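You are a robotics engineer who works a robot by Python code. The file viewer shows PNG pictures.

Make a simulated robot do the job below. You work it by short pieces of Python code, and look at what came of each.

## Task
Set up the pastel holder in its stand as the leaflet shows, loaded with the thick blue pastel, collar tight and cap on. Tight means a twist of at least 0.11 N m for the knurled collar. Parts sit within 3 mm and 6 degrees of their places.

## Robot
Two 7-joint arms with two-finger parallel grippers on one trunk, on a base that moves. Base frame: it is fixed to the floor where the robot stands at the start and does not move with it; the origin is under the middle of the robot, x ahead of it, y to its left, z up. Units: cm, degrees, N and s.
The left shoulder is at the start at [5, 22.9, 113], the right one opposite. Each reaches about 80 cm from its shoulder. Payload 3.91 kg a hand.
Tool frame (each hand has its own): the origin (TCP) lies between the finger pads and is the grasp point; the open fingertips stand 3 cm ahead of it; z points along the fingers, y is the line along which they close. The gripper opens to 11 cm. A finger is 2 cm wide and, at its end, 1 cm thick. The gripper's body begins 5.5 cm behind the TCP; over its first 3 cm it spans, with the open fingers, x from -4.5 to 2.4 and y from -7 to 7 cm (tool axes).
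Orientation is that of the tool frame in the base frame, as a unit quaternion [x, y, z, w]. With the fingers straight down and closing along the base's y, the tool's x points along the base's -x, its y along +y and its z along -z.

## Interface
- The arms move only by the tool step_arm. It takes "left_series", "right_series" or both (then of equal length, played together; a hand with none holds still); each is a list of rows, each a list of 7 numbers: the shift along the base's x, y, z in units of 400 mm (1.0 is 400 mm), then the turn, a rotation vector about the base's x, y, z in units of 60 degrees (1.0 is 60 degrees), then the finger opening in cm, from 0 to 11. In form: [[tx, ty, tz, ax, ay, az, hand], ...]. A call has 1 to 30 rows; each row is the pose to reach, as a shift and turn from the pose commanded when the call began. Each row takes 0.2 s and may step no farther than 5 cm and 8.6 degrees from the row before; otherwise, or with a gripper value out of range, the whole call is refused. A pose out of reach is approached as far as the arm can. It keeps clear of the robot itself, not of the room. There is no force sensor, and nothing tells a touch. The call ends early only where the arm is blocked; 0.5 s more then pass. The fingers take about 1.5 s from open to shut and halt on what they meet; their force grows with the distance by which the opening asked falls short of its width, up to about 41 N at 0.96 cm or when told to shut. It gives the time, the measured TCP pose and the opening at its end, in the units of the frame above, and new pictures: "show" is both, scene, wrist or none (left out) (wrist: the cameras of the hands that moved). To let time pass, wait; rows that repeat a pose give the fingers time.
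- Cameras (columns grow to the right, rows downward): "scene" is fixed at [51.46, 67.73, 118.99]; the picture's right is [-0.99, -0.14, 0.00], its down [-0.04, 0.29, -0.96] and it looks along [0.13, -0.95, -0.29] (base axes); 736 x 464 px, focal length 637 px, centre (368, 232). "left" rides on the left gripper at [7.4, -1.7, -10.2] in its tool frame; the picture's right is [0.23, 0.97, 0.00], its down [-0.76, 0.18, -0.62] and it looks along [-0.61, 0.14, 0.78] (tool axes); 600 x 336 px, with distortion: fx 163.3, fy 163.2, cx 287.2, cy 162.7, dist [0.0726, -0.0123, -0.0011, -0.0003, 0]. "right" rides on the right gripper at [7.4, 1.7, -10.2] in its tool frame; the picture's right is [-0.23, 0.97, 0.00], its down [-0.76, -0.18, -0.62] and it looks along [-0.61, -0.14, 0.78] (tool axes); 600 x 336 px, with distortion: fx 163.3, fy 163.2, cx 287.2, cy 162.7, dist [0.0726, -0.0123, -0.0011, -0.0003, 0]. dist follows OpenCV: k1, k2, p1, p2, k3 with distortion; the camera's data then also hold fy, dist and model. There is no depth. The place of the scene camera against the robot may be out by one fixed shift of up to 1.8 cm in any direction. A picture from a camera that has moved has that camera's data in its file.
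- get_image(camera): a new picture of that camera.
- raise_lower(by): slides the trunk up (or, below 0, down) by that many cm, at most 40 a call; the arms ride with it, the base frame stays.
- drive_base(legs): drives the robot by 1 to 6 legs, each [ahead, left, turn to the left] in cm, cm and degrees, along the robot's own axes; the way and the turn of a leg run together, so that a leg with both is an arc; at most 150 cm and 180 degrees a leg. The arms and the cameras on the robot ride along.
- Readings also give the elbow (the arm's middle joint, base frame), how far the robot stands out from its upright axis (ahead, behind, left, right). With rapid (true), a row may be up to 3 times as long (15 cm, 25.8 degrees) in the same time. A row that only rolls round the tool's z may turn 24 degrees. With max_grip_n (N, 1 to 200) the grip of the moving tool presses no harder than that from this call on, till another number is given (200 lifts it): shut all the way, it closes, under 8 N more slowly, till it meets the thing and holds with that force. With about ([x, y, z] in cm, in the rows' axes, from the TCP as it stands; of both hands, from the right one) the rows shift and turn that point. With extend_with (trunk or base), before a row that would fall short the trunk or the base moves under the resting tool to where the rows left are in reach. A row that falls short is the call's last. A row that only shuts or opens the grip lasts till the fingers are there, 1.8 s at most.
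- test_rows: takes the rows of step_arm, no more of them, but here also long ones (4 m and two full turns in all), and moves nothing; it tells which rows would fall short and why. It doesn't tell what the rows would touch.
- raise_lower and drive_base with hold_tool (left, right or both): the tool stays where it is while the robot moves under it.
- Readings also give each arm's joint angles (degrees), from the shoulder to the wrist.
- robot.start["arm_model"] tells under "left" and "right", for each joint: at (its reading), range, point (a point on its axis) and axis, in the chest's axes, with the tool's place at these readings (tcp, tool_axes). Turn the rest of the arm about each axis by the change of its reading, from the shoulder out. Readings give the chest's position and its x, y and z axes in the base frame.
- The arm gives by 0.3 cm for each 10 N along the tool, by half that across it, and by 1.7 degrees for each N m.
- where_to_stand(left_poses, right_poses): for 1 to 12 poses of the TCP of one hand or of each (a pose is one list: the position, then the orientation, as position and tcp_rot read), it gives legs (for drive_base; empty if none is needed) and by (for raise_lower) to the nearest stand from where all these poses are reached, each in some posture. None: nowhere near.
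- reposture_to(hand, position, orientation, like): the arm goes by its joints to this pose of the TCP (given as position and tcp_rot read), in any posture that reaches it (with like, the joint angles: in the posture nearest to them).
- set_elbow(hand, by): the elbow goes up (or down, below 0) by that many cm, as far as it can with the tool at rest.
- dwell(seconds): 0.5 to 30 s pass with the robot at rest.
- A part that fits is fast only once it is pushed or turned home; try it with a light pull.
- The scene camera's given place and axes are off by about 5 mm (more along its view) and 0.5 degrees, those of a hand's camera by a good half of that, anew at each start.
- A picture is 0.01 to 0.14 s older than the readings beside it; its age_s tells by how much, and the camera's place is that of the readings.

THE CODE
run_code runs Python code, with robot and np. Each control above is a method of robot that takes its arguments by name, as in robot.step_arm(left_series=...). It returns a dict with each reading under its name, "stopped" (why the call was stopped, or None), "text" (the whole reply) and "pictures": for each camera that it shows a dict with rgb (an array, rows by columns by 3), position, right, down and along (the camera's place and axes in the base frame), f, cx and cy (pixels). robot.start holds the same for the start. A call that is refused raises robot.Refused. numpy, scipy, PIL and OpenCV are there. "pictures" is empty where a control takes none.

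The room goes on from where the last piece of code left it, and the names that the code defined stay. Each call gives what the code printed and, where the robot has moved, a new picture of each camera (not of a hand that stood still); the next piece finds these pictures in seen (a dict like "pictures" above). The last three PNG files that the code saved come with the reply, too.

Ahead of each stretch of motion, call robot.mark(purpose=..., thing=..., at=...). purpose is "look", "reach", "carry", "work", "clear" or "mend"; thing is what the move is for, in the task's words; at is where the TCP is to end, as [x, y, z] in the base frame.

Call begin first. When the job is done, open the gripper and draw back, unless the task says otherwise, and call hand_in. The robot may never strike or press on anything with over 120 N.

Request:
begin()

```text
The code runs in /workdir/runs/start0.
clock: 0.0
left_position: [40.08, 11.15, 111.94]
left_tcp_rot: [0.0, 1.0, 0.0, 0.0]
left_width: 10.99
left_joint angles: [111.9, 33.5, -83.5, 102.8, -67.6, 103.4, -106.9]
left_elbow: [29.69, 38.56, 123.25]
right_position: [37.36, -18.16, 104.79]
right_tcp_rot: [0.001, 1.0, 0.0, 0.0]
right_width: 11.01
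right_joint angles: [81.9, 44.9, -58.7, 118.7, -82.4, 115.2, -106.1]
right_elbow: [28.07, -44.03, 110.95]
trunk travel left (down, up): [-35.0, 15.3]
robot x, y, heading: [0.18, -0.32, -0.0]
stands out: [44.7, 29.5, 44.4, 50.5]
chest position: [0.15, 0.03, 112.93]
chest axes: [[1.0, 0.0, 0.0], [0.0, 1.0, 0.0], [0.0, 0.0, 1.0]]
at 0 s; pictures: scene, right, left
```

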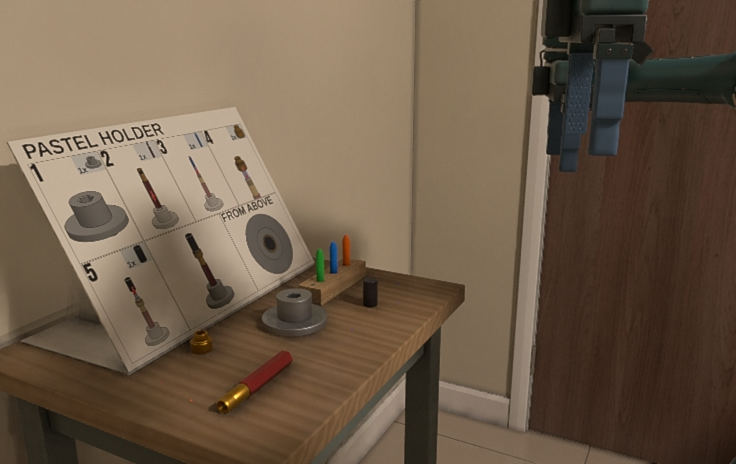

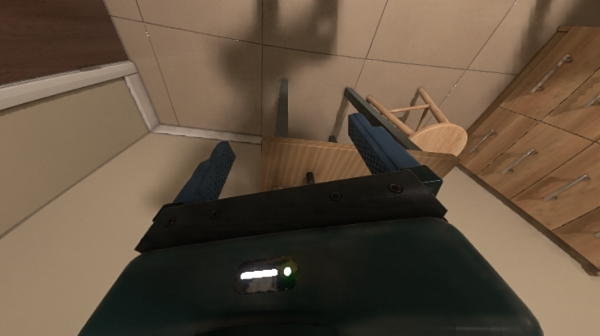

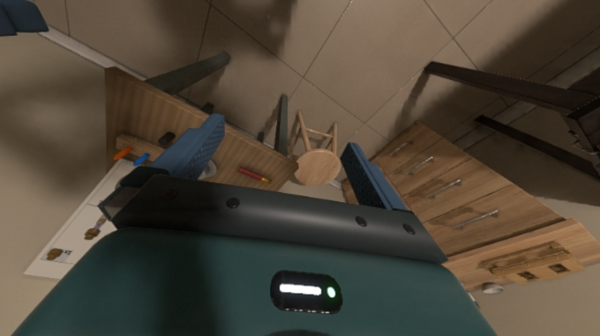

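```python
import cv2, numpy as np
from PIL import Image
s=robot.start
print(s.keys())
for k,p in s['pictures'].items():
    print(k,{a:b for a,b in p.items() if a!='rgb'})
print(s['arm_model'])
def crop(p,x0,y0,x1,y1,k,name):
    im=p['rgb'] if isinstance(p,dict) else p
    c=cv2.resize(np.ascontiguousarray(im[y0:y1,x0:x1]),None,fx=k,fy=k,interpolation=cv2.INTER_CUBIC)
    Image.fromarray(c).save(name)
sc=s['pictures']['scene']
crop(sc,0,95,330,385,4,'a.png')
crop(sc,170,220,400,430,5,'b.png')
```

```text
dict_keys(['stopped', 'text', 'clock', 'left_position', 'left_tcp_rot', 'left_width', 'left_joint angles', 'left_elbow', 'right_position', 'right_tcp_rot', 'right_width', 'right_joint angles', 'right_elbow', 'trunk travel left (down, up)', 'robot x, y, heading', 'stands out', 'chest position', 'chest axes', 'pictures', 'arm_model'])
scene {'position': array([ 51.46,  67.73, 118.99]), 'right': array([-0.9907, -0.1364,  0.    ]), 'down': array([-0.0402,  0.2921, -0.9555]), 'along': array([ 0.1303, -0.9466, -0.2949]), 'f': 637.4, 'cx': 368.0, 'cy': 232.0, 'age_s': 0.036}
right {'position': array([ 30.05, -16.48, 115.23]), 'right': array([2.282e-01, 9.736e-01, 8.000e-04]), 'down': array([ 0.761 , -0.1788,  0.6236]), 'along': array([ 0.6072, -0.1417, -0.7818]), 'f': 163.3, 'cx': 287.2, 'cy': 162.7, 'fy': 163.2, 'dist': array([ 0.0726, -0.0123, -0.0011, -0.0003,  0.    ]), 'model': 'radial', 'age_s': 0.046}
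left {'position': array([ 32.61,   9.62, 122.08]), 'right': array([-0.2297,  0.9732,  0.    ]), 'down': array([0.761 , 0.1796, 0.6234]), 'along': array([ 0.6066,  0.1433, -0.7819]), 'f': 163.3, 'cx': 287.2, 'cy': 162.7, 'fy': 163.2, 'dist': array([ 0.0726, -0.0123, -0.0011, -0.0003,  0.    ]), 'model': 'radial', 'age_s': 0.026}
{'left': {'at': [111.91, 33.54, -83.54, 102.81, -67.55, 103.43, -106.9], 'range': [[-66.0, 170.0], [-23.0, 147.0], [-147.0, 147.0], [2.0, 144.0], [-164.0, 164.0], [-115.0, 115.0], [-172.0, 172.0]], 'point': [[5.0, 16.46, 0.0], [5.0, 22.9, 0.0], [12.19, 28.04, 2.89], [29.91, 38.37, 10.26], [34.35, 30.15, 13.24], [40.15, 11.18, 17.98], [40.15, 11.18, 12.48]], 'axis': [[0.0, -1.0, 0.0], [-0.3732, 0.0, 0.9278], [-0.7733, -0.5525, -0.3111], [0.4285, -0.0938, -0.8987], [-0.2842, 0.9301, -0.2326], [0.9563, 0.2923, 0.0006], [-0.0006, 0.0001, 1.0]], 'slides': [False, False, False, False, False, False, False], 'tcp': [40.16, 11.17, -1.02], 'tool_axes': [[-1.0, -0.0017, -0.0006], [-0.0017, 1.0, -0.0001], [0.0006, -0.0001, -1.0]]}, 'right': {'at': [81.95, 44.86, -58.69, 118.68, -82.41, 115.16, -106.06], 'range': [[-66.0, 170.0], [-23.0, 147.0], [-147.0, 147.0], [2.0, 144.0], [-164.0, 164.0], [-115.0, 115.0], [-172.0, 172.0]], 'point': [[5.0, -16.46, 0.0], [5.0, -22.9, 0.0], [11.53, -29.46, -0.92], [28.1, -43.56, -2.22], [32.37, -35.86, 2.1], [37.48, -18.12, 10.77], [37.48, -18.12, 5.27]], 'axis': [[0.0, -1.0, 0.0], [-0.1401, 0.0, -0.9901], [0.7019, -0.7054, -0.0993], [-0.2433, -0.3684, 0.8973], [0.2505, 0.8698, 0.4251], [-0.961, 0.2766, 0.0002], [-0.0002, -0.0001, -1.0]], 'slides': [False, False, False, False, False, False, False], 'tcp': [37.48, -18.12, -8.23], 'tool_axes': [[-1.0, 0.0, 0.0002], [0.0, 1.0, -0.0001], [-0.0002, -0.0001, -1.0]]}}
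at 0 s; pictures: a.png, b.png
```

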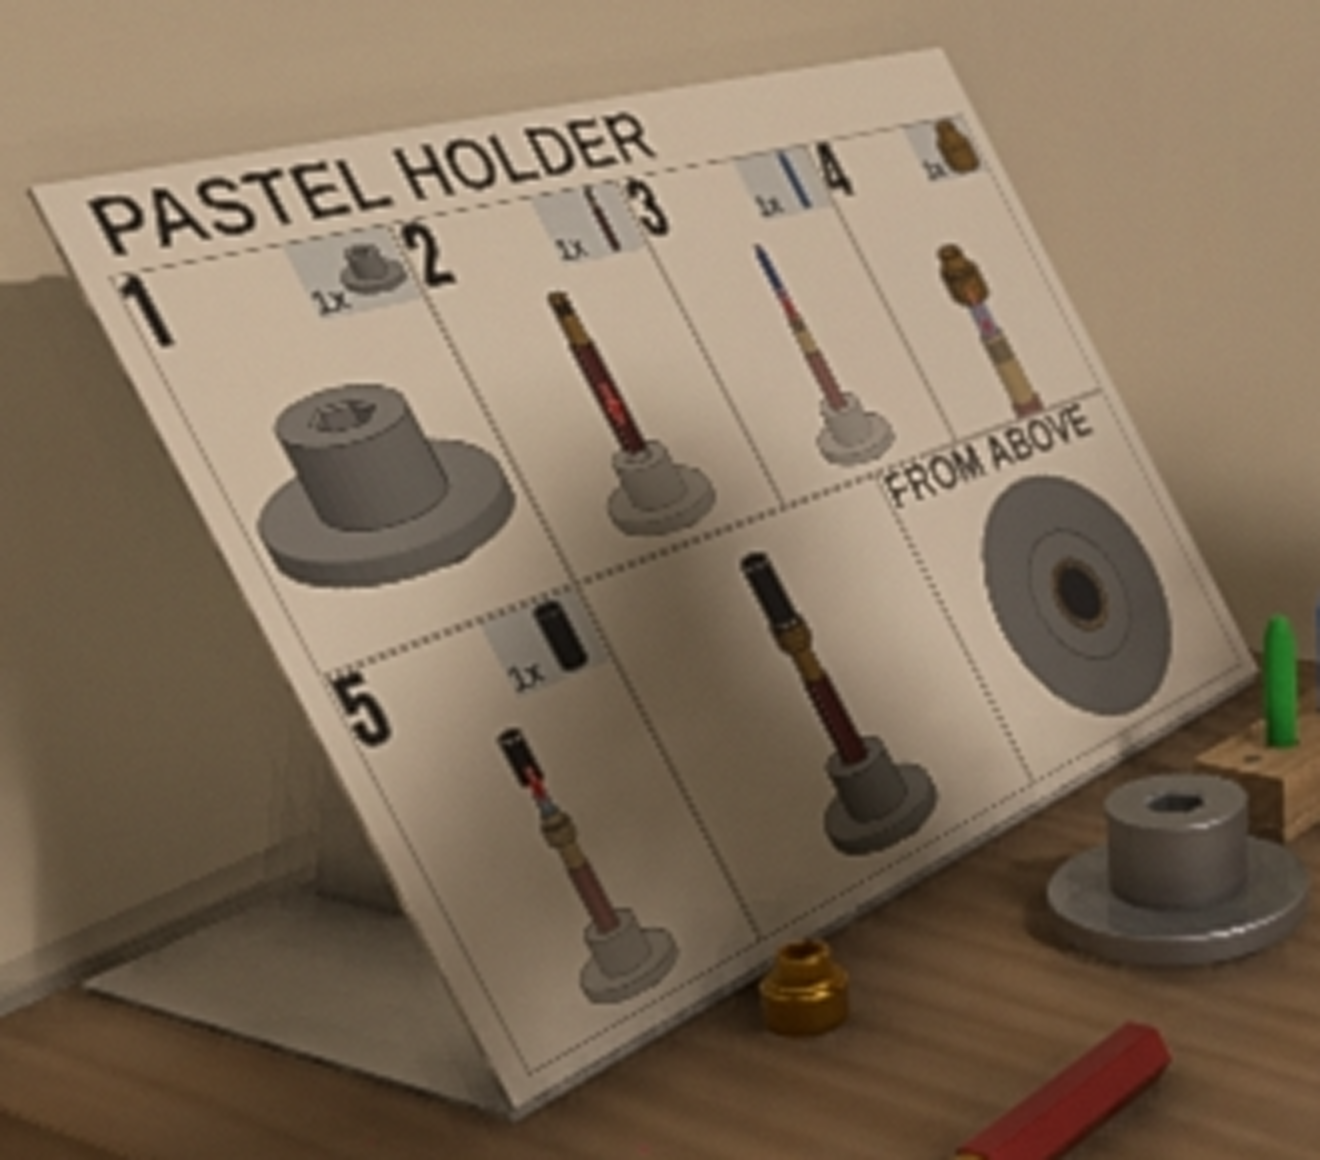

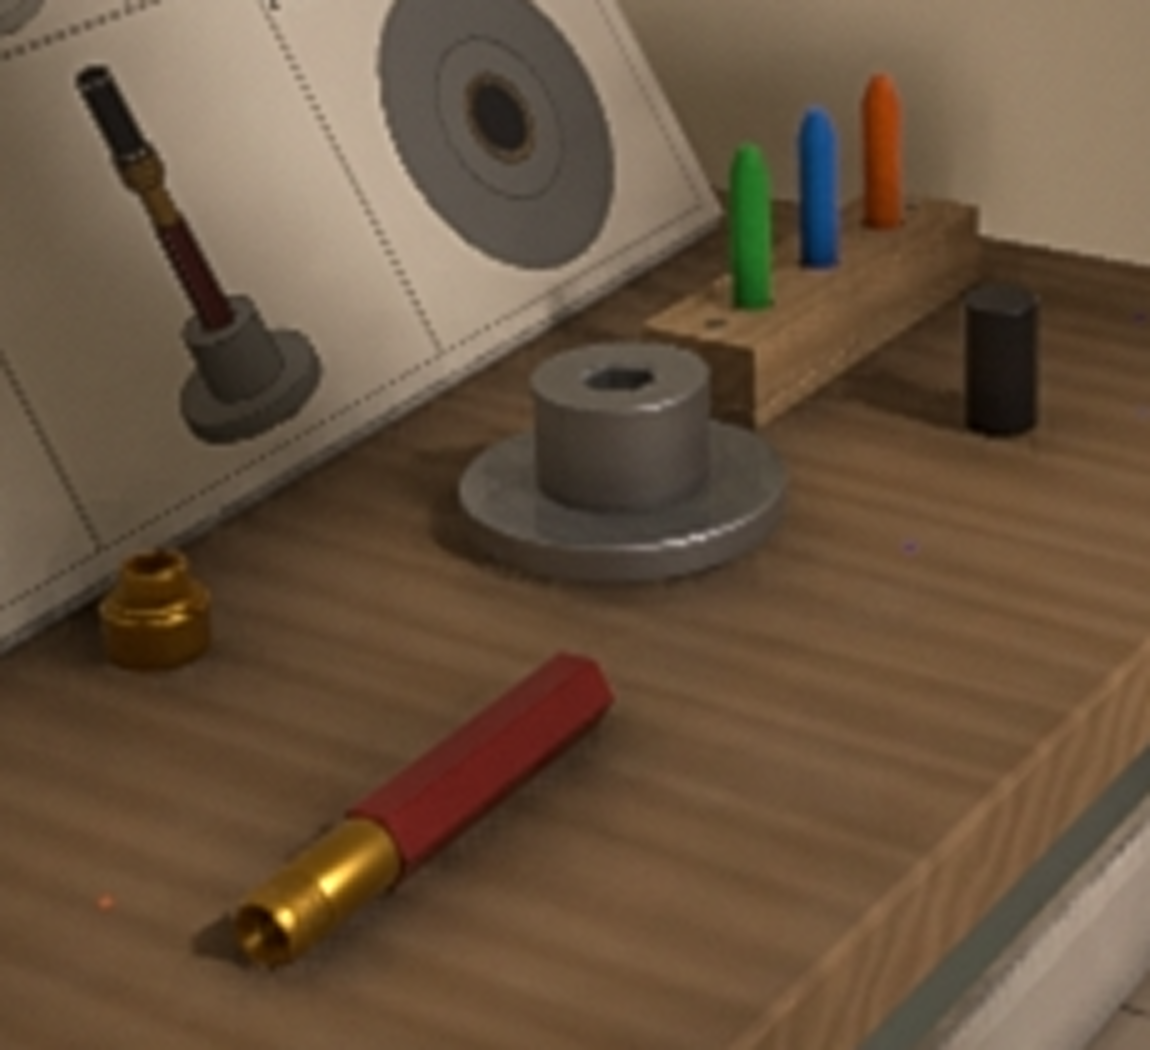

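```python
def grab(cam,n=8):
    acc=None
    for i in range(n):
        r=robot.get_image(camera=cam); p=r['pictures'][cam]
        acc=p['rgb'].astype(np.float32) if acc is None else acc+p['rgb']
    p=dict(p); p['rgb']=np.clip(acc/n+.5,0,255).astype(np.uint8); p['f32']=acc/n
    return p
S0=grab('scene',10); L0=grab('left',6); R0=grab('right',6)
print(robot.get_image(camera='scene')['text'])
src=np.float32([[7,141],[235,107],[314,264],[128,373]])
W,H=1500,1000
M=cv2.getPerspectiveTransform(src,np.float32([[0,0],[W,0],[W,H],[0,H]]))
im=cv2.warpPerspective(S0['rgb'],M,(W,H),flags=cv2.INTER_CUBIC)
im=np.clip((im/255.)**0.8*290,0,255).astype(np.uint8)
Image.fromarray(im).save('a.png')
crop(L0,0,50,330,290,4,'b.png')
crop(R0,230,110,480,220,5,'c.png')
```

```text
taken
at 0 s; pictures: a.png, b.png, c.png
```

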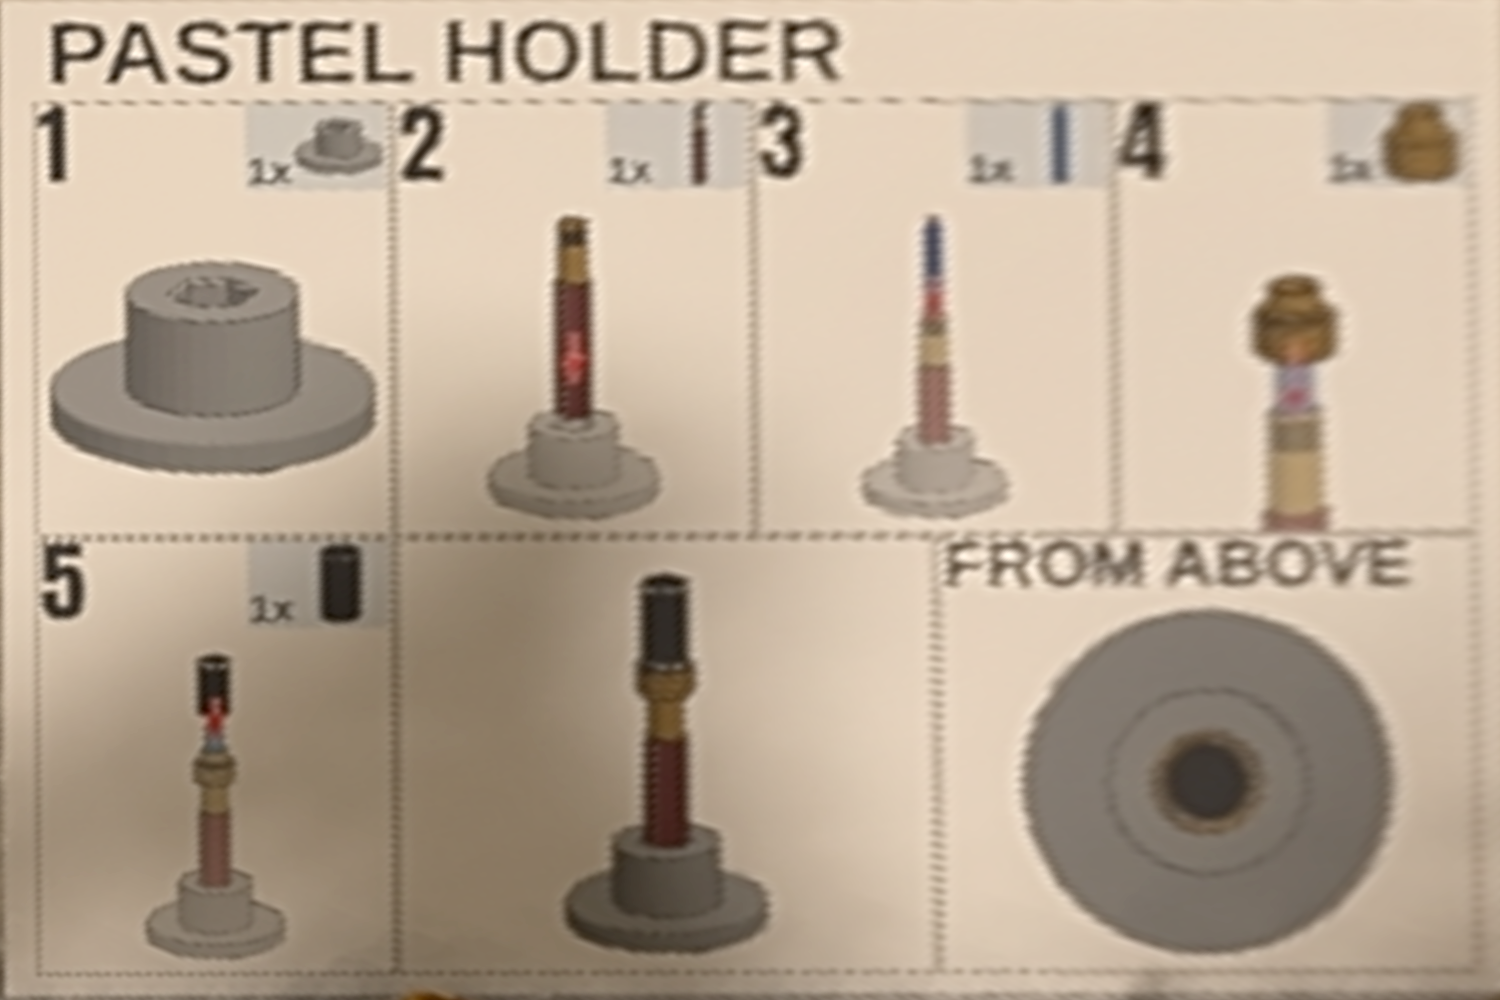

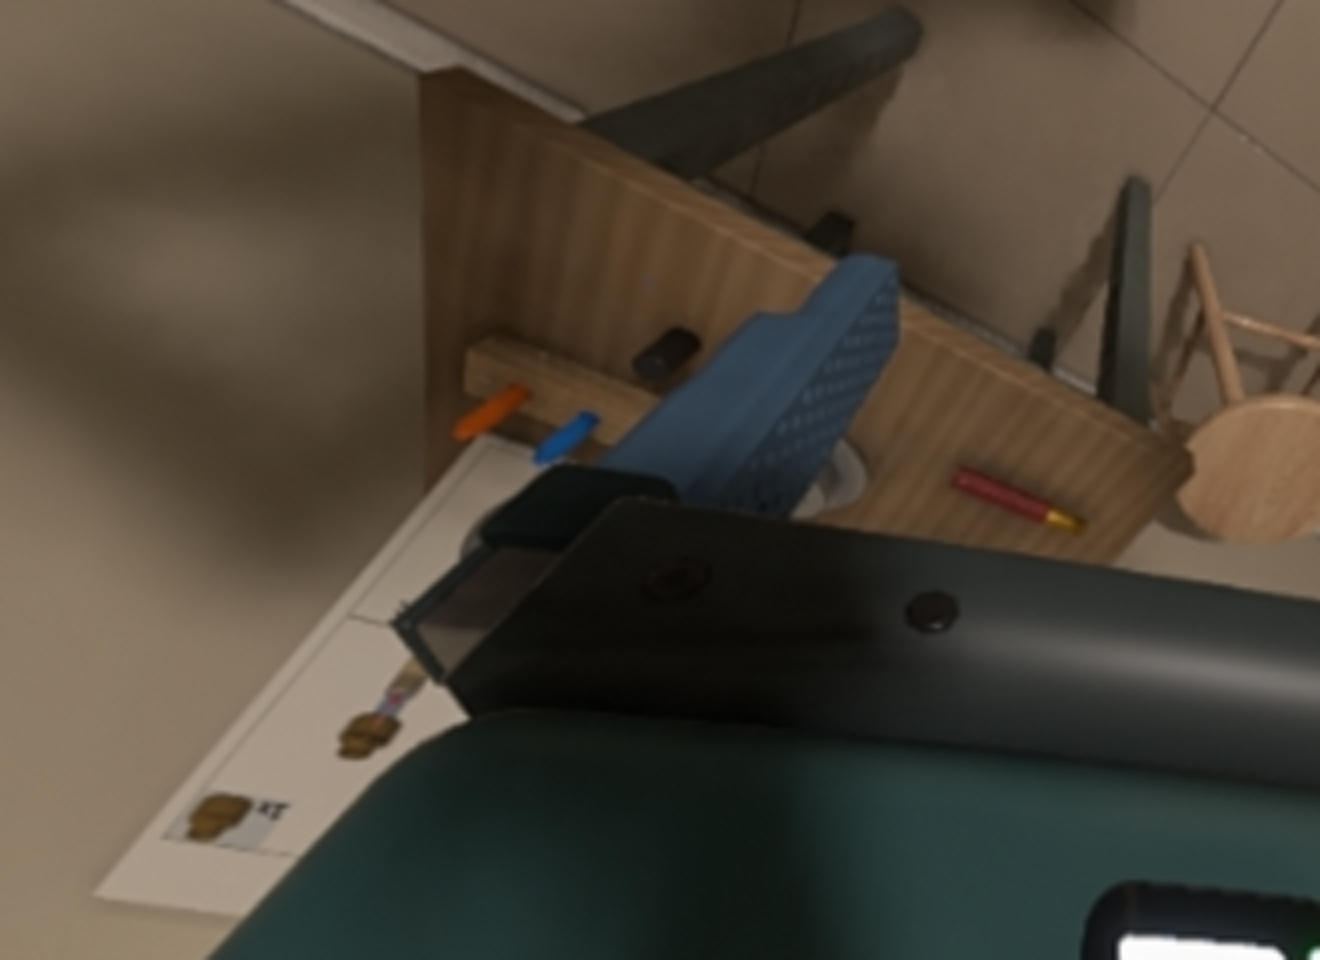

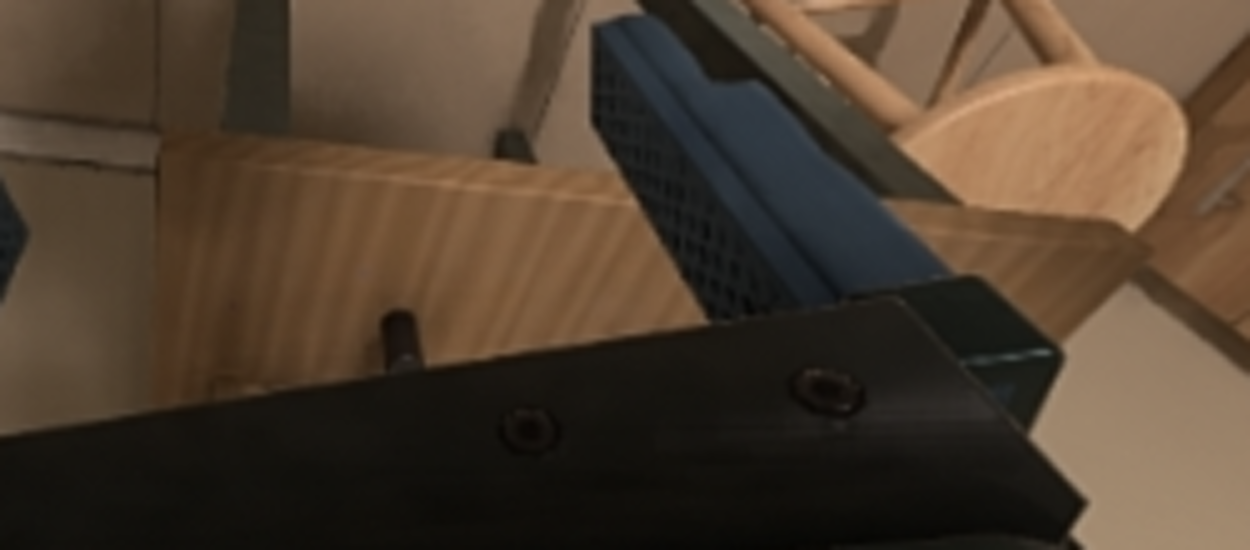

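```python
from scipy.spatial.transform import Rotation as Rot
from scipy.optimize import least_squares
np.set_printoptions(precision=3,suppress=True,linewidth=160)
def Kd(p):
    K=np.array([[p['f'],0,p['cx']],[0,p.get('fy',p['f']),p['cy']],[0,0,1.]])
    d=np.array(p.get('dist',np.zeros(5)),float)
    return K,d
def Rc(p): return np.array([p['right'],p['down'],p['along']],float)
def ray(p,uv):
    K,d=Kd(p)
    n=cv2.undistortPointsIter(np.array([[uv]],float),K,d,None,None,(3,100,1e-9))[0,0]
    v=Rc(p).T@np.array([n[0],n[1],1]); return np.array(p['position'],float),v/np.linalg.norm(v)
def proj(p,X):
    X=np.atleast_2d(np.array(X,float)); K,d=Kd(p)
    c=(X-np.array(p['position']))@Rc(p).T
    x=c[:,0]/c[:,2]; y=c[:,1]/c[:,2]; r2=x*x+y*y
    k=1+d[0]*r2+d[1]*r2**2+d[4]*r2**3
    xd=x*k+2*d[2]*x*y+d[3]*(r2+2*x*x); yd=y*k+d[2]*(r2+2*y*y)+2*d[3]*x*y
    return np.stack([K[0,0]*xd+K[0,2],K[1,1]*yd+K[1,2]],1)
def tri(*obs):
    A=np.zeros((3,3)); b=np.zeros(3); rs=[ray(p,uv) for p,uv in obs]
    for o,v in rs:
        P=np.eye(3)-np.outer(v,v); A+=P; b+=P@o
    X=np.linalg.solve(A,b)
    return X,[round(float(np.linalg.norm(np.cross(X-o,v))),2) for o,v in rs]
def onz(p,uv,z):
    o,v=ray(p,uv); return o+v*(z-o[2])/v[2]
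def cp(x0,y0,k,u,v): return (x0+(u+.5)/k-.5,y0+(v+.5)/k-.5)
sb=lambda u,v:cp(170,220,5,u,v); lb=lambda u,v:cp(0,50,4,u,v); rb=lambda u,v:cp(230,110,5,u,v)
print('blue',tri((S0,sb(818,107)),(L0,lb(537,460))))
print('orange',tri((S0,sb(882,74)),(L0,lb(457,437))))
print('cap top',tri((S0,sb(1002,298)),(L0,lb(652,365))))
print('cap bot',tri((S0,sb(1002,420)),(L0,lb(682,343)),(R0,rb(397,322))))
print('gold',tri((S0,sb(262,935)),(L0,lb(1082,525))))
print('red',tri((S0,sb(585,682)),(L0,lb(957,478))))
print('corner',tri((S0,(465,286)),(L0,lb(420,73)),(R0,rb(160,160))))
print('corner LR',tri((L0,lb(420,73)),(R0,rb(160,160))))
print('corner2 LR',tri((L0,lb(1192,468)),(R0,rb(1150,250))))
print('leaf TR',tri((S0,(235,107)),(L0,lb(95,893))))
print('leaf BR',tri((S0,(314,263)),(L0,lb(483,436))))
```

```text
blue (array([ 68.721, -21.968,  88.883]), [0.64, 0.64])
orange (array([ 67.466, -25.57 ,  88.979]), [0.5, 0.5])
cap top (array([ 62.278, -16.145,  85.37 ]), [0.64, 0.64])
cap bot (array([ 62.691, -17.26 ,  80.928]), [0.65, 0.66, 0.56])
gold (array([73.728, 13.017, 82.013]), [0.65, 0.65])
red (array([69.82 ,  2.424, 82.662]), [0.43, 0.43])
corner (array([ 48.952, -26.885,  80.808]), [0.44, 0.72, 0.39])
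corner LR (array([ 49.735, -27.797,  78.855]), [0.26, 0.26])
corner2 LR (array([67.117, 21.333, 79.154]), [0.28, 0.28])
leaf TR (array([ 88.096, -36.299, 106.965]), [0.58, 0.58])
leaf BR (array([ 73.986, -31.023,  82.042]), [0.41, 0.41])
at 0 s; pictures: none, as the robot has not moved
```

```python
# rough scene-camera shift from common points
pairs=[[(S0,sb(818,107)),(L0,lb(537,460))],[(S0,sb(882,74)),(L0,lb(457,437))],[(S0,sb(1002,298)),(L0,lb(652,365))],
[(S0,sb(1002,420)),(L0,lb(682,343)),(R0,rb(397,322))],[(S0,sb(262,935)),(L0,lb(1082,525))],[(S0,sb(585,682)),(L0,lb(957,478))],
[(S0,(235,107)),(L0,lb(95,893))],[(S0,(314,263)),(L0,lb(483,436))]]
for z in (80.0,):
    for n,uv in dict(stand=sb(622,520),collar=sb(157,640),cap=sb(1002,420),leafL=(128,373),leafR=(314,265),corner=(465,286),edge=sb(740,1040),rackA=sb(757,428),rackB=sb(978,280)).items():
        print(n,onz(S0,uv,z+0.8))
print('floor pts')
for n,(p,uv) in dict(wallcorner=(R0,(152,130)),wall2=(R0,(130,65)),legR=(R0,(284,80)),legL=(R0,(348,90)),stool1=(L0,(298,111)),stool2=(L0,(334,113)),cab=(L0,(418,122)),tripod=(L0,(428,66)),tripod2=(L0,(478,118)),door=(S0,(530,434)),door2=(S0,(660,462))).items():
    print(n,onz(p,uv,0))
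crop(S0,520,0,736,190,5,'a.png')
crop(S0,250,275,340,345,14,'b.png')
crop(S0,180,320,310,425,10,'c.png')
```

```text
stand [ 72.626 -10.802  80.8  ]
collar [82.666 -2.247 80.8  ]
cap [ 63.107 -19.07   80.8  ]
leafL [88.757  5.072 80.8  ]
leafR [ 74.987 -34.288  80.8  ]
corner [ 49.034 -28.049  80.8  ]
edge [64.207 12.782 80.8  ]
rackA [ 70.217 -17.497  80.8  ]
rackB [ 65.443 -30.435  80.8  ]
floor pts
wallcorner [  65.918 -128.883    0.   ]
wall2 [  27.588 -110.081    0.   ]
legR [ 53.724 -24.019   0.   ]
legL [69.353 15.324  0.   ]
stool1 [76.616 28.443  0.   ]
stool2 [72.01  55.569  0.   ]
cab [ 65.188 120.952   0.   ]
tripod [32.064 99.857  0.   ]
tripod2 [ 53.711 160.081   0.   ]
door [  24.737 -109.189    0.   ]
door2 [ -11.423 -100.368    0.   ]
at 0 s; pictures: a.png, b.png, c.png
```

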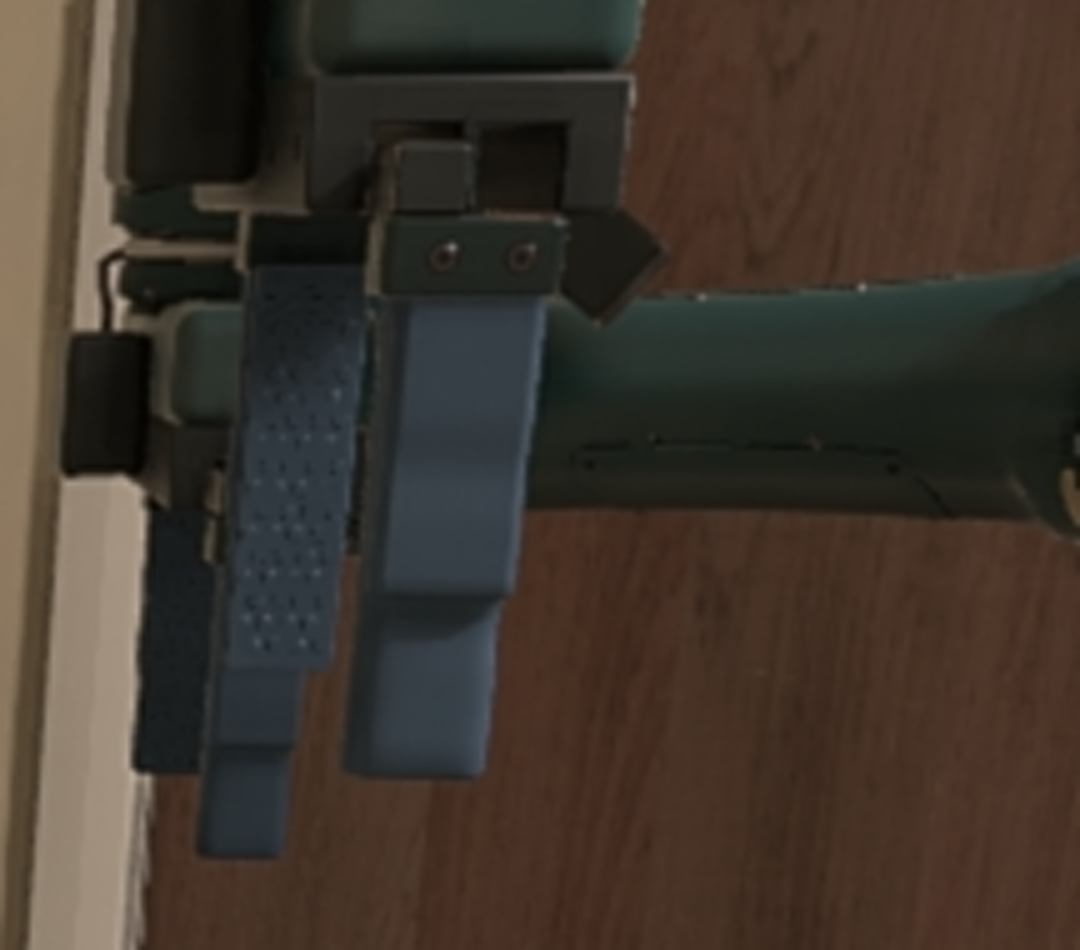

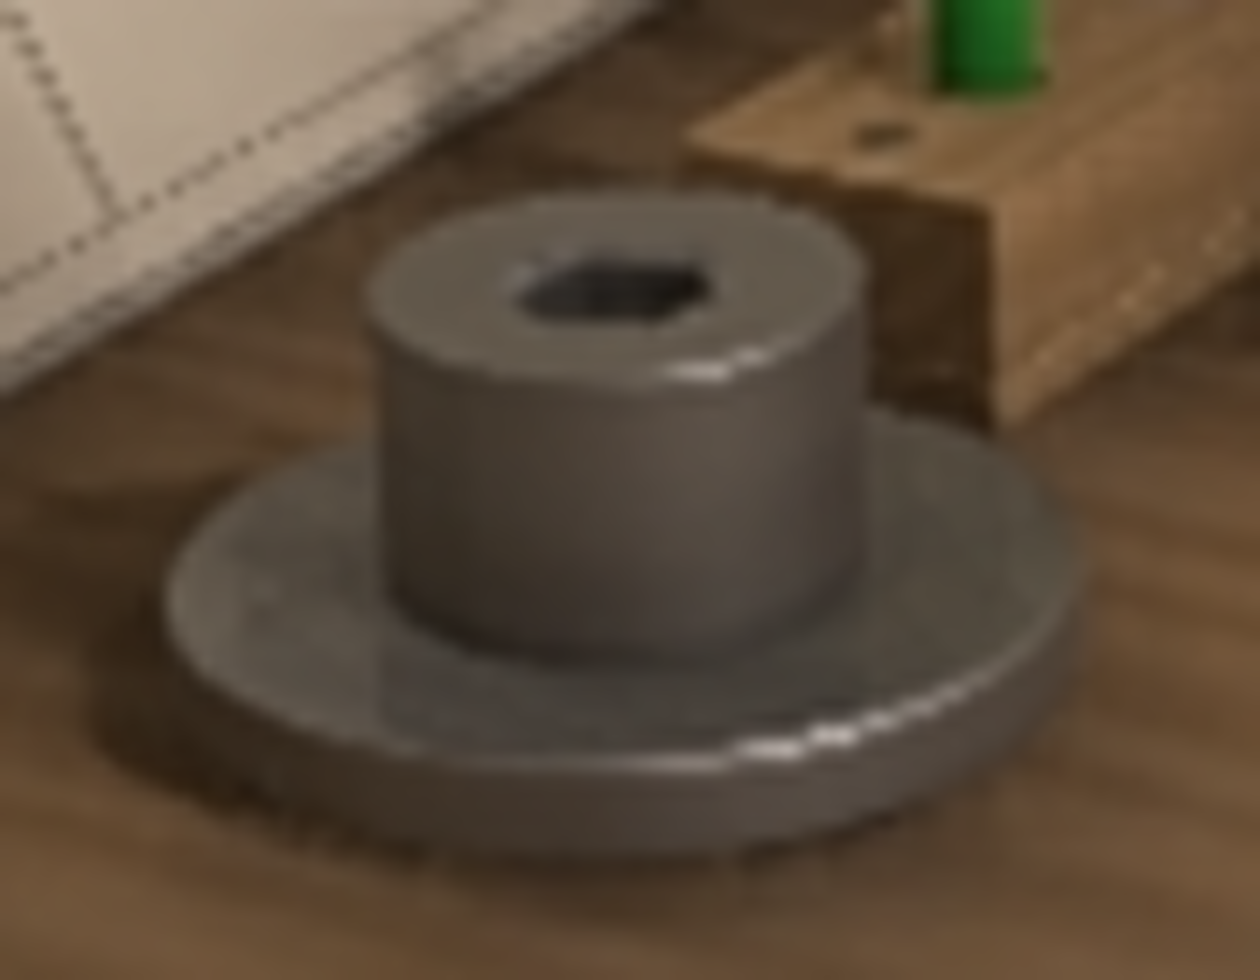

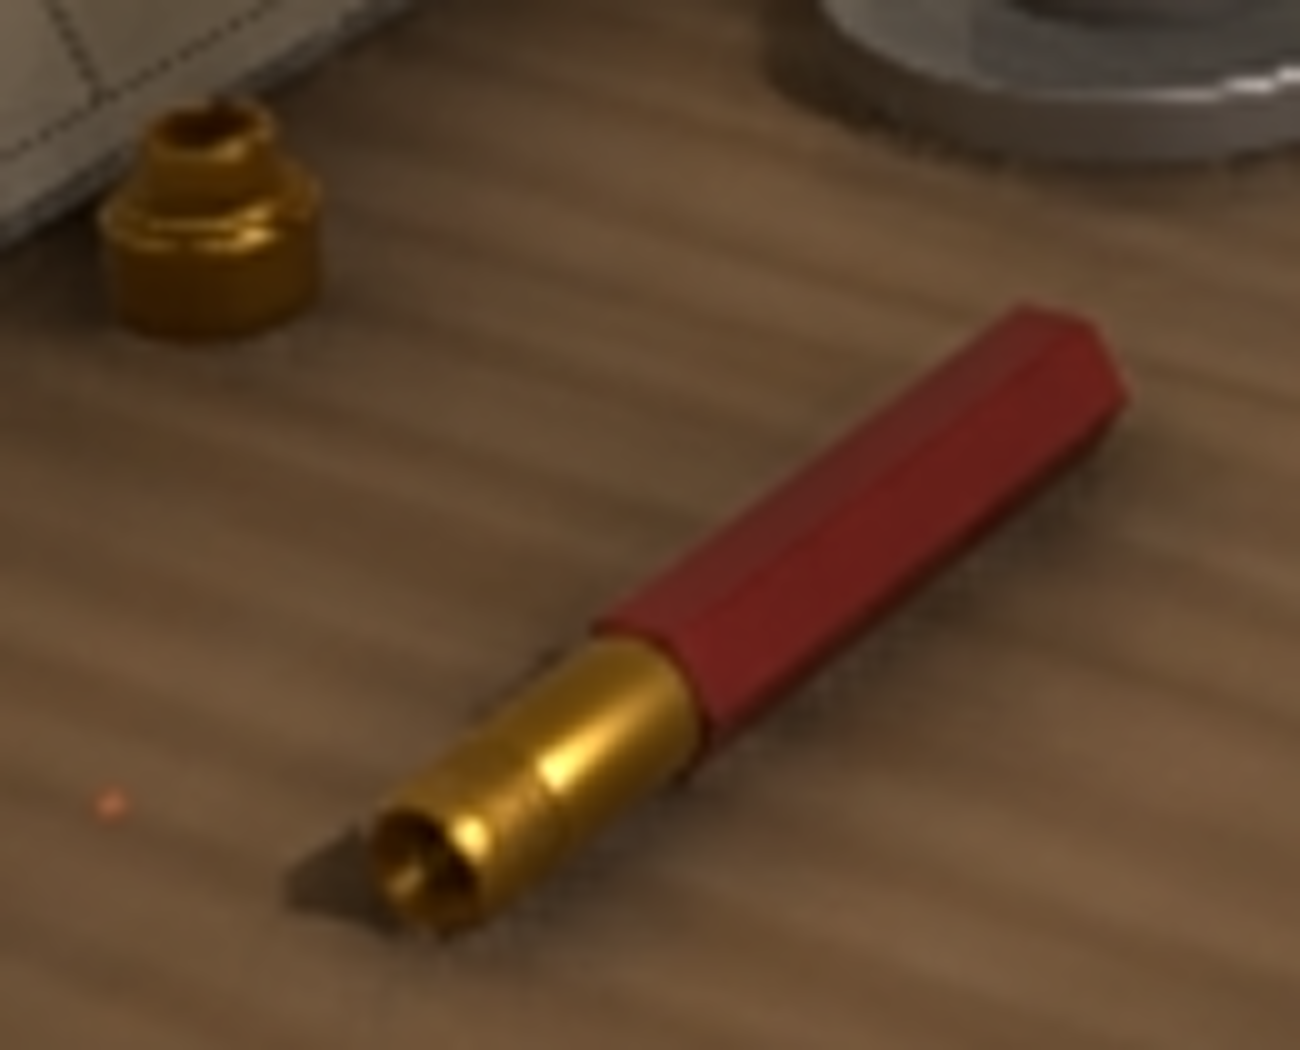

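```python
fa=lambda u,v:cp(520,0,5,u,v)
known=[([40.08,11.15+6.5,108.94],fa(425,777)),([37.36,-18.16+6.5,101.79],fa(240,858)),([40.08,11.15-5.5,108.94],fa(272,669))]
for X,uv in known: print(proj(S0,X),uv)
def adj(p,x):
    q=dict(p); R=Rot.from_rotvec(np.radians(x[3:6])).as_matrix()
    q['position']=np.array(p['position'])+x[:3]
    for k in('right','down','along'): q[k]=R@np.array(p[k])
    return q
def res(x):
    S=adj(S0,x[:6]); r=list(x[:3]/1.0)+list(x[3:6]/0.4)
    for X,uv in known: r+=list((proj(S,X)[0]-uv)/1.0)
    for i,pp in enumerate(pairs):
        X=x[6+3*i:9+3*i]
        for p,uv in pp:
            r+=list((proj(S if p is S0 else p,X)[0]-uv)/1.0)
    return np.array(r)
x0=np.concatenate([np.zeros(6)]+[tri(*pp)[0] for pp in pairs])
o=least_squares(res,x0); print(o.x[:6]); print(o.x[6:].reshape(-1,3)); print(o.fun.round(1))
Sx=o.x[:6]; Sc=adj(S0,Sx)
for z in (80.0,81.0):
    print(z)
    for n,uv in dict(stand=sb(622,520),collar=sb(157,640),cap=sb(1002,420),leafL=(128,373),leafR=(314,265),corner=(465,286),edge=sb(740,1040),rackA=sb(757,428),rackB=sb(978,280)).items():
        print(n,onz(Sc,uv,z))
```

```text
[[604.06  172.439]] (604.6, 155.0)
[[569.645 181.678]] (567.6, 171.2)
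[[576.869 146.584]] (574.0, 133.4)
[ 0.268  0.8   -1.194 -0.038 -0.031 -0.319]
[[ 69.078 -22.458  87.859]
 [ 67.767 -26.177  87.888]
 [ 62.658 -16.66   84.188]
 [ 62.863 -17.229  80.148]
 [ 74.318  13.133  81.009]
 [ 70.241   2.357  81.461]
 [ 88.216 -36.509 106.331]
 [ 74.308 -31.691  80.845]]
[ 0.3  0.8 -1.2 -0.1 -0.1 -0.8 -1.4  0.4  0.4 -0.2  1.6 -0.4  0.2  0.2 -0.1  0.5 -0.1 -0.2  0.1 -0.3  0.3  0.3 -0.2  0.7 -0.6  0.1 -1.2 -1.1  1.4 -0.2  0.2
  0.2 -0.3  0.9 -0.1 -0.1  0.1 -0.3  0.   0.  -0.   0.  -0.3 -0.4  0.2 -0.8]
80.0
stand [72.297 -9.461 80.   ]
collar [82.297 -1.035 80.   ]
cap [ 62.816 -17.605  80.   ]
leafL [88.374  6.189 80.   ]
leafR [ 74.518 -32.799  80.   ]
corner [ 48.816 -26.423  80.   ]
edge [64.075 13.994 80.   ]
rackA [ 69.874 -16.091  80.   ]
rackB [ 65.071 -28.906  80.   ]
81.0
stand [71.752 -7.397 81.   ]
collar [81.488  0.805 81.   ]
cap [ 62.523 -15.326  81.   ]
leafL [87.405  7.839 81.   ]
leafR [ 73.915 -30.118  81.   ]
corner [ 48.893 -23.911  81.   ]
edge [63.748 15.437 81.   ]
rackA [ 69.394 -13.852  81.   ]
rackB [ 64.718 -26.328  81.   ]
at 0 s; pictures: none, as the robot has not moved
```

```python
AM=s['arm_model']
def fk(side,q,chest=np.zeros(3),CR=np.eye(3)):
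    m=AM[side]; R=np.eye(3); t=np.zeros(3); pts=[]
    for i in range(7):
        p=np.array(m['point'][i]); pts.append(R@p+t)
        Ri=Rot.from_rotvec(np.array(m['axis'][i])/np.linalg.norm(m['axis'][i])*np.radians(q[i]-m['at'][i])).as_matrix()
        t=t+R@(p-Ri@p); R=R@Ri
    return chest+CR@(R@np.array(m['tcp'])+t), CR@R@np.array(m['tool_axes']).T, [chest+CR@p for p in pts]
def ik(side,P,Rm,q0,chest,CR,w=0.02):
    lo,hi=np.array(AM[side]['range']).T
    def f(q):
        p,R,_=fk(side,q,chest,CR)
        return np.r_[p-P,np.degrees(Rot.from_matrix(R@Rm.T).as_rotvec())*.5,w*(q-q0)*[1,1,1,.2,.2,.2,.1]]
    o=least_squares(f,np.clip(q0,lo+.1,hi-.1),bounds=(lo,hi)); return o.x,np.linalg.norm(o.fun[:6])
TH=-20.
U=np.array([np.cos(np.radians(TH)),np.sin(np.radians(TH)),0]); V=np.array([-U[1],U[0],0]); Z=np.array([0,0,1.])
ST=np.array([72.3,-9.5,0])
def T(u,v,z): return ST+u*U+v*V+z*Z
def toT(P): d=np.array(P)-ST; return np.array([d@U,d@V,P[2]])
def ori(yaw,tilt):
    # yaw (base deg): direction away from the camera side; tilt: fingers lean toward yaw (deg from straight down)
    return (Rot.from_euler('z',yaw,degrees=True)*Rot.from_euler('y',-tilt,degrees=True)*Rot.from_quat([0,1,0,0])).as_matrix()
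print(ori(0,65))
chest=T(-49,0,113); CR=Rot.from_euler('z',TH,degrees=True).as_matrix(); print(chest)
for side,seq in dict(left=[('barrel',T(-6,18,83),ori(TH+90,-25)),('ins',T(-2,-.4,93),ori(TH+11,65)),('in',T(-2,-.4,89.5),ori(TH+11,65)),('collar',T(6.5,11.4,83.3),ori(TH,0)),('over',T(0,0,101),ori(TH+90,0)),('over',T(0,0,95),ori(TH+180,0))],
    right=[('pastel',T(1.4,-13.3,88),ori(TH,0)),('over',T(0,0,101),ori(TH,0)),('hold',T(-1.4,-1.2,87.4),ori(TH+41,65)),('cap',T(-6.2,-10.7,85),ori(TH,0))]).items():
    q=np.array(AM[side]['at'])
    for n,P,Rm in seq:
        q,e=ik(side,P,Rm,q,chest,CR); print(side,n,q.round(0),round(e,2),toT(fk(side,q,chest,CR)[2][3]).round(0))
ims=[]
for p in (L0,R0):
    im=np.clip((p['rgb']/255.)**0.6*255,0,255).astype(np.uint8); im=cv2.resize(im,None,fx=2,fy=2,interpolation=cv2.INTER_CUBIC)
    for x in (10,20,30,40):
        for y in range(-40,41,10):
            uv=proj(p,[x,y,0])[0]; cv2.circle(im,(int(uv[0]*2),int(uv[1]*2)),2,(255,255,0),-1); 
            if y==0: cv2.putText(im,str(x),(int(uv[0]*2),int(uv[1]*2)),0,.5,(255,255,0))
    ims.append(im[:400])
Image.fromarray(np.vstack(ims)).save('a.png')
```

```text
[[-0.423  0.     0.906]
 [ 0.     1.     0.   ]
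 [-0.906  0.    -0.423]]
[ 26.255   7.259 113.   ]
left barrel [  85.   55. -107.  105.  -80.   52.  -47.] 0.03 [-25.  47. 111.]
left ins [  80.    8. -104.  110. -164.  107.  -69.] 0.04 [-14.  25. 107.]
left in [  80.    6. -110.  107. -164.  105.  -63.] 0.01 [-14.  24. 107.]
left collar [  86.   20. -105.   68.  -87.   74. -132.] 0.01 [-14.  31. 111.]
left over [102.  11. -94.  77. -78.  91. -24.] 0.01 [-14.  27. 119.]
left over [ 97.  11. -98.  79. -82.  85.  67.] 0.0 [-13.  27. 116.]
right pastel [  69.   29.  -71.   88. -109.   98. -126.] 0.02 [-18. -36. 104.]
right over [  84.    8.  -67.   78. -102.  110. -114.] 0.02 [-13. -25. 110.]
right hold [  31.   33.  -57.  115. -164.   43. -149.] 0.24 [-29. -38.  90.]
right cap [  46.   24.  -51.  104. -127.  112. -121.] 0.02 [-22. -34.  94.]
at 0 s; pictures: a.png
```

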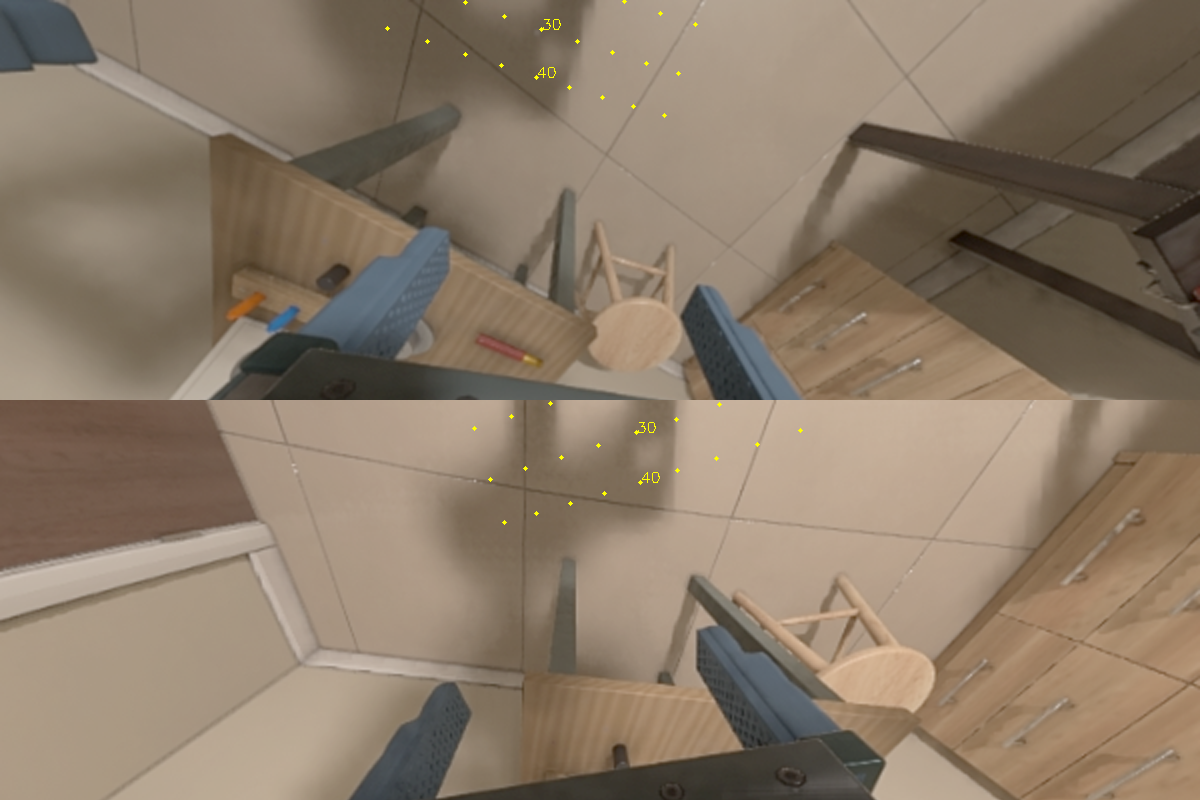

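```python
def family(side,P,Rm,q0,chest,CR):
    lo,hi=np.array(AM[side]['range']).T; out=[]; q=np.array(q0,float)
    for q3 in range(-140,-10,10):
        def f(x):
            qq=np.insert(x,2,q3); p,R,_=fk(side,qq,chest,CR)
            return np.r_[p-P,np.degrees(Rot.from_matrix(R@Rm.T).as_rotvec())*.5]
        o=least_squares(f,np.delete(q,2)); qq=np.insert(o.x,2,q3)
        if o.cost<1e-3:
            out.append((float(min((qq-lo).min(),(hi-qq).min())),qq,toT(fk(side,qq,chest,CR)[2][3])))
    return out
for ub,vb,zc in [(-49,0,113),(-49,0,103),(-49,0,98),(-52,0,103)]:
    ch=T(ub,vb,zc); print(ub,vb,zc)
    for side,n,P,Rm,q0 in [('left','ins',T(-2,-.4,93),ori(TH+11,62),[80,8,-104,110,-160,100,-69]),('left','in',T(-2,-.4,89.5),ori(TH+11,62),[80,8,-104,110,-160,100,-69]),
        ('left','over',T(0,0,101),ori(TH+90,0),[102,11,-94,77,-78,91,-24]),('right','over',T(0,0,101),ori(TH,0),[84,8,-67,78,-102,110,-114]),
        ('right','hold41',T(-1.4,-1.2,87.4),ori(TH+41,62),[31,33,-57,115,-160,43,-149]),('right','hold11',T(-1.8,-.4,87.4),ori(TH+11,62),[31,33,-57,115,-160,43,-149]),('right','cap',T(-6.2,-10.7,85),ori(TH,0),[46,24,-51,104,-127,112,-121])]:
        fam=family(side,P,Rm,q0,ch,CR); ok=[int(f[1][2]) for f in fam if f[0]>0]; b=max(fam,key=lambda f:f[0])
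        print('  ',side,n,'q3 ok',(ok[0],ok[-1]) if ok else None,'best',round(b[0]),b[1].round(0),b[2].round(0))
```

```text
-49 0 113
   left ins q3 ok (-140, -100) best 19 [ 100.    1. -120.  110. -142.   96.  -50.] [-13.  22. 118.]
   left in q3 ok (-140, -110) best 17 [ 103.   -6. -130.  107. -138.   89.  -40.] [-14.  18. 119.]
   left over q3 ok (-140, -60) best 31 [ 113.    8. -110.   77.  -64.   80.  -27.] [-15.  26. 124.]
   right over q3 ok (-140, -60) best 31 [ 113.    8. -110.   77.  -64.   80. -117.] [-15. -26. 124.]
   right hold41 q3 ok (-60, -40) best 4 [  27.   28.  -50.  116. -160.   49. -157.] [-30. -36.  89.]
   right hold11 q3 ok (-140, -140) best 3 [ 106.    0. -140.  115. -161.   74.  -40.] [-14. -22. 120.]
   right cap q3 ok (-140, -50) best 37 [  93.   31. -110.  104.  -92.   71. -107.] [-16. -37. 114.]
-49 0 103
   left ins q3 ok (-130, -90) best 22 [ 124.   -1. -120.  113. -122.   85.  -50.] [-18.  21. 119.]
   left in q3 ok (-130, -90) best 23 [ 116.   -0. -120.  113. -129.   90.  -49.] [-16.  21. 116.]
   left over q3 ok (-140, -70) best 26 [ 123.    6. -110.   69.  -54.   89.  -33.] [-18.  24. 120.]
   right over q3 ok (-140, -70) best 26 [ 123.    6. -110.   69.  -54.   89. -123.] [-18. -24. 120.]
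   right hold41 q3 ok (-110, -40) best 13 [  50.   35.  -60.  123. -151.   58. -142.] [-23. -39.  87.]
   right hold11 q3 ok (-140, -100) best 15 [ 119.    8. -130.  122. -149.   71.  -50.] [-16. -26. 117.]
   right cap q3 ok (-140, -60) best 37 [ 108.   32. -110.  106.  -78.   76. -109.] [-18. -38. 111.]
-49 0 98
   left ins q3 ok (-130, -90) best 23 [ 122.    5. -110.  113. -122.   92.  -60.] [-17.  24. 114.]
   left in q3 ok (-130, -90) best 22 [ 127.   -1. -120.  114. -119.   83.  -50.] [-19.  21. 116.]
   left over q3 ok (-140, -80) best 24 [ 133.    1. -120.   62.  -40.   90.  -41.] [-21.  22. 118.]
   right over q3 ok (-140, -80) best 24 [ 133.    1. -120.   62.  -40.   90. -131.] [-21. -22. 118.]
   right hold41 q3 ok (-130, -30) best 19 [  78.   41.  -80.  125. -144.   53. -124.] [-20. -42.  93.]
   right hold11 q3 ok (-140, -80) best 20 [ 119.   15. -120.  124. -143.   73.  -62.] [-17. -29. 112.]
   right cap q3 ok (-140, -70) best 36 [ 115.   31. -110.  105.  -71.   79. -112.] [-19. -37. 109.]
-52 0 103
   left ins q3 ok (-140, -90) best 24 [ 121.    1. -120.  108. -125.   84.  -55.] [-20.  22. 118.]
   left in q3 ok (-140, -90) best 24 [ 114.    1. -120.  108. -131.   87.  -53.] [-18.  22. 114.]
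   left over q3 ok (-140, -70) best 24 [ 120.    3. -110.   59.  -55.   91.  -38.] [-20.  22. 118.]
   right over q3 ok (-140, -70) best 24 [ 120.    3. -110.   59.  -55.   91. -128.] [-20. -22. 118.]
   right hold41 q3 ok (-110, -40) best 16 [  52.   34.  -60.  117. -148.   55. -145.] [-25. -39.  87.]
   right hold11 q3 ok (-140, -100) best 14 [ 117.    9. -130.  117. -150.   66.  -54.] [-19. -26. 116.]
   right cap q3 ok (-140, -60) best 37 [ 107.   30. -110.   99.  -77.   77. -114.] [-20. -37. 110.]
at 0 s; pictures: none, as the robot has not moved
```

```python
robot.mark(purpose='reach',thing='pastel holder barrel',at=[66.7,4.7,112])
r=robot.drive_base(legs=[[23.5,12.2,-20]])
print(r['text'])
S1=grab('scene',8); L1=grab('left',8); R1=grab('right',8)
crop(L1,150,30,450,210,5,'a.png'); crop(R1,170,30,470,210,5,'b.png')
```

```text
clock: 2.2
left_position: [66.51, 5.1, 111.89]
left_tcp_rot: [0.168, 0.986, 0.001, -0.001]
left_width: 10.99
left_joint angles: [111.9, 33.5, -83.5, 102.8, -67.6, 103.4, -106.9]
left_elbow: [65.73, 34.52, 123.27]
right_position: [54.16, -21.46, 104.71]
right_tcp_rot: [0.17, 0.985, 0.0, 0.0]
right_width: 11.01
right_joint angles: [81.9, 44.9, -58.7, 118.7, -82.4, 115.2, -106.1]
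right_elbow: [36.76, -42.35, 110.73]
trunk travel left (down, up): [-35.0, 15.3]
robot x, y, heading: [25.07, 8.29, -19.7]
stands out: [44.7, 29.5, 44.4, 50.5]
chest position: [24.86, 8.12, 113.05]
chest axes: [[0.9424, -0.3344, -0.0002], [0.3344, 0.9424, -0.0001], [0.0003, 0.0, 1.0]]
at 2 s; pictures: scene, right, left, a.png, b.png
```

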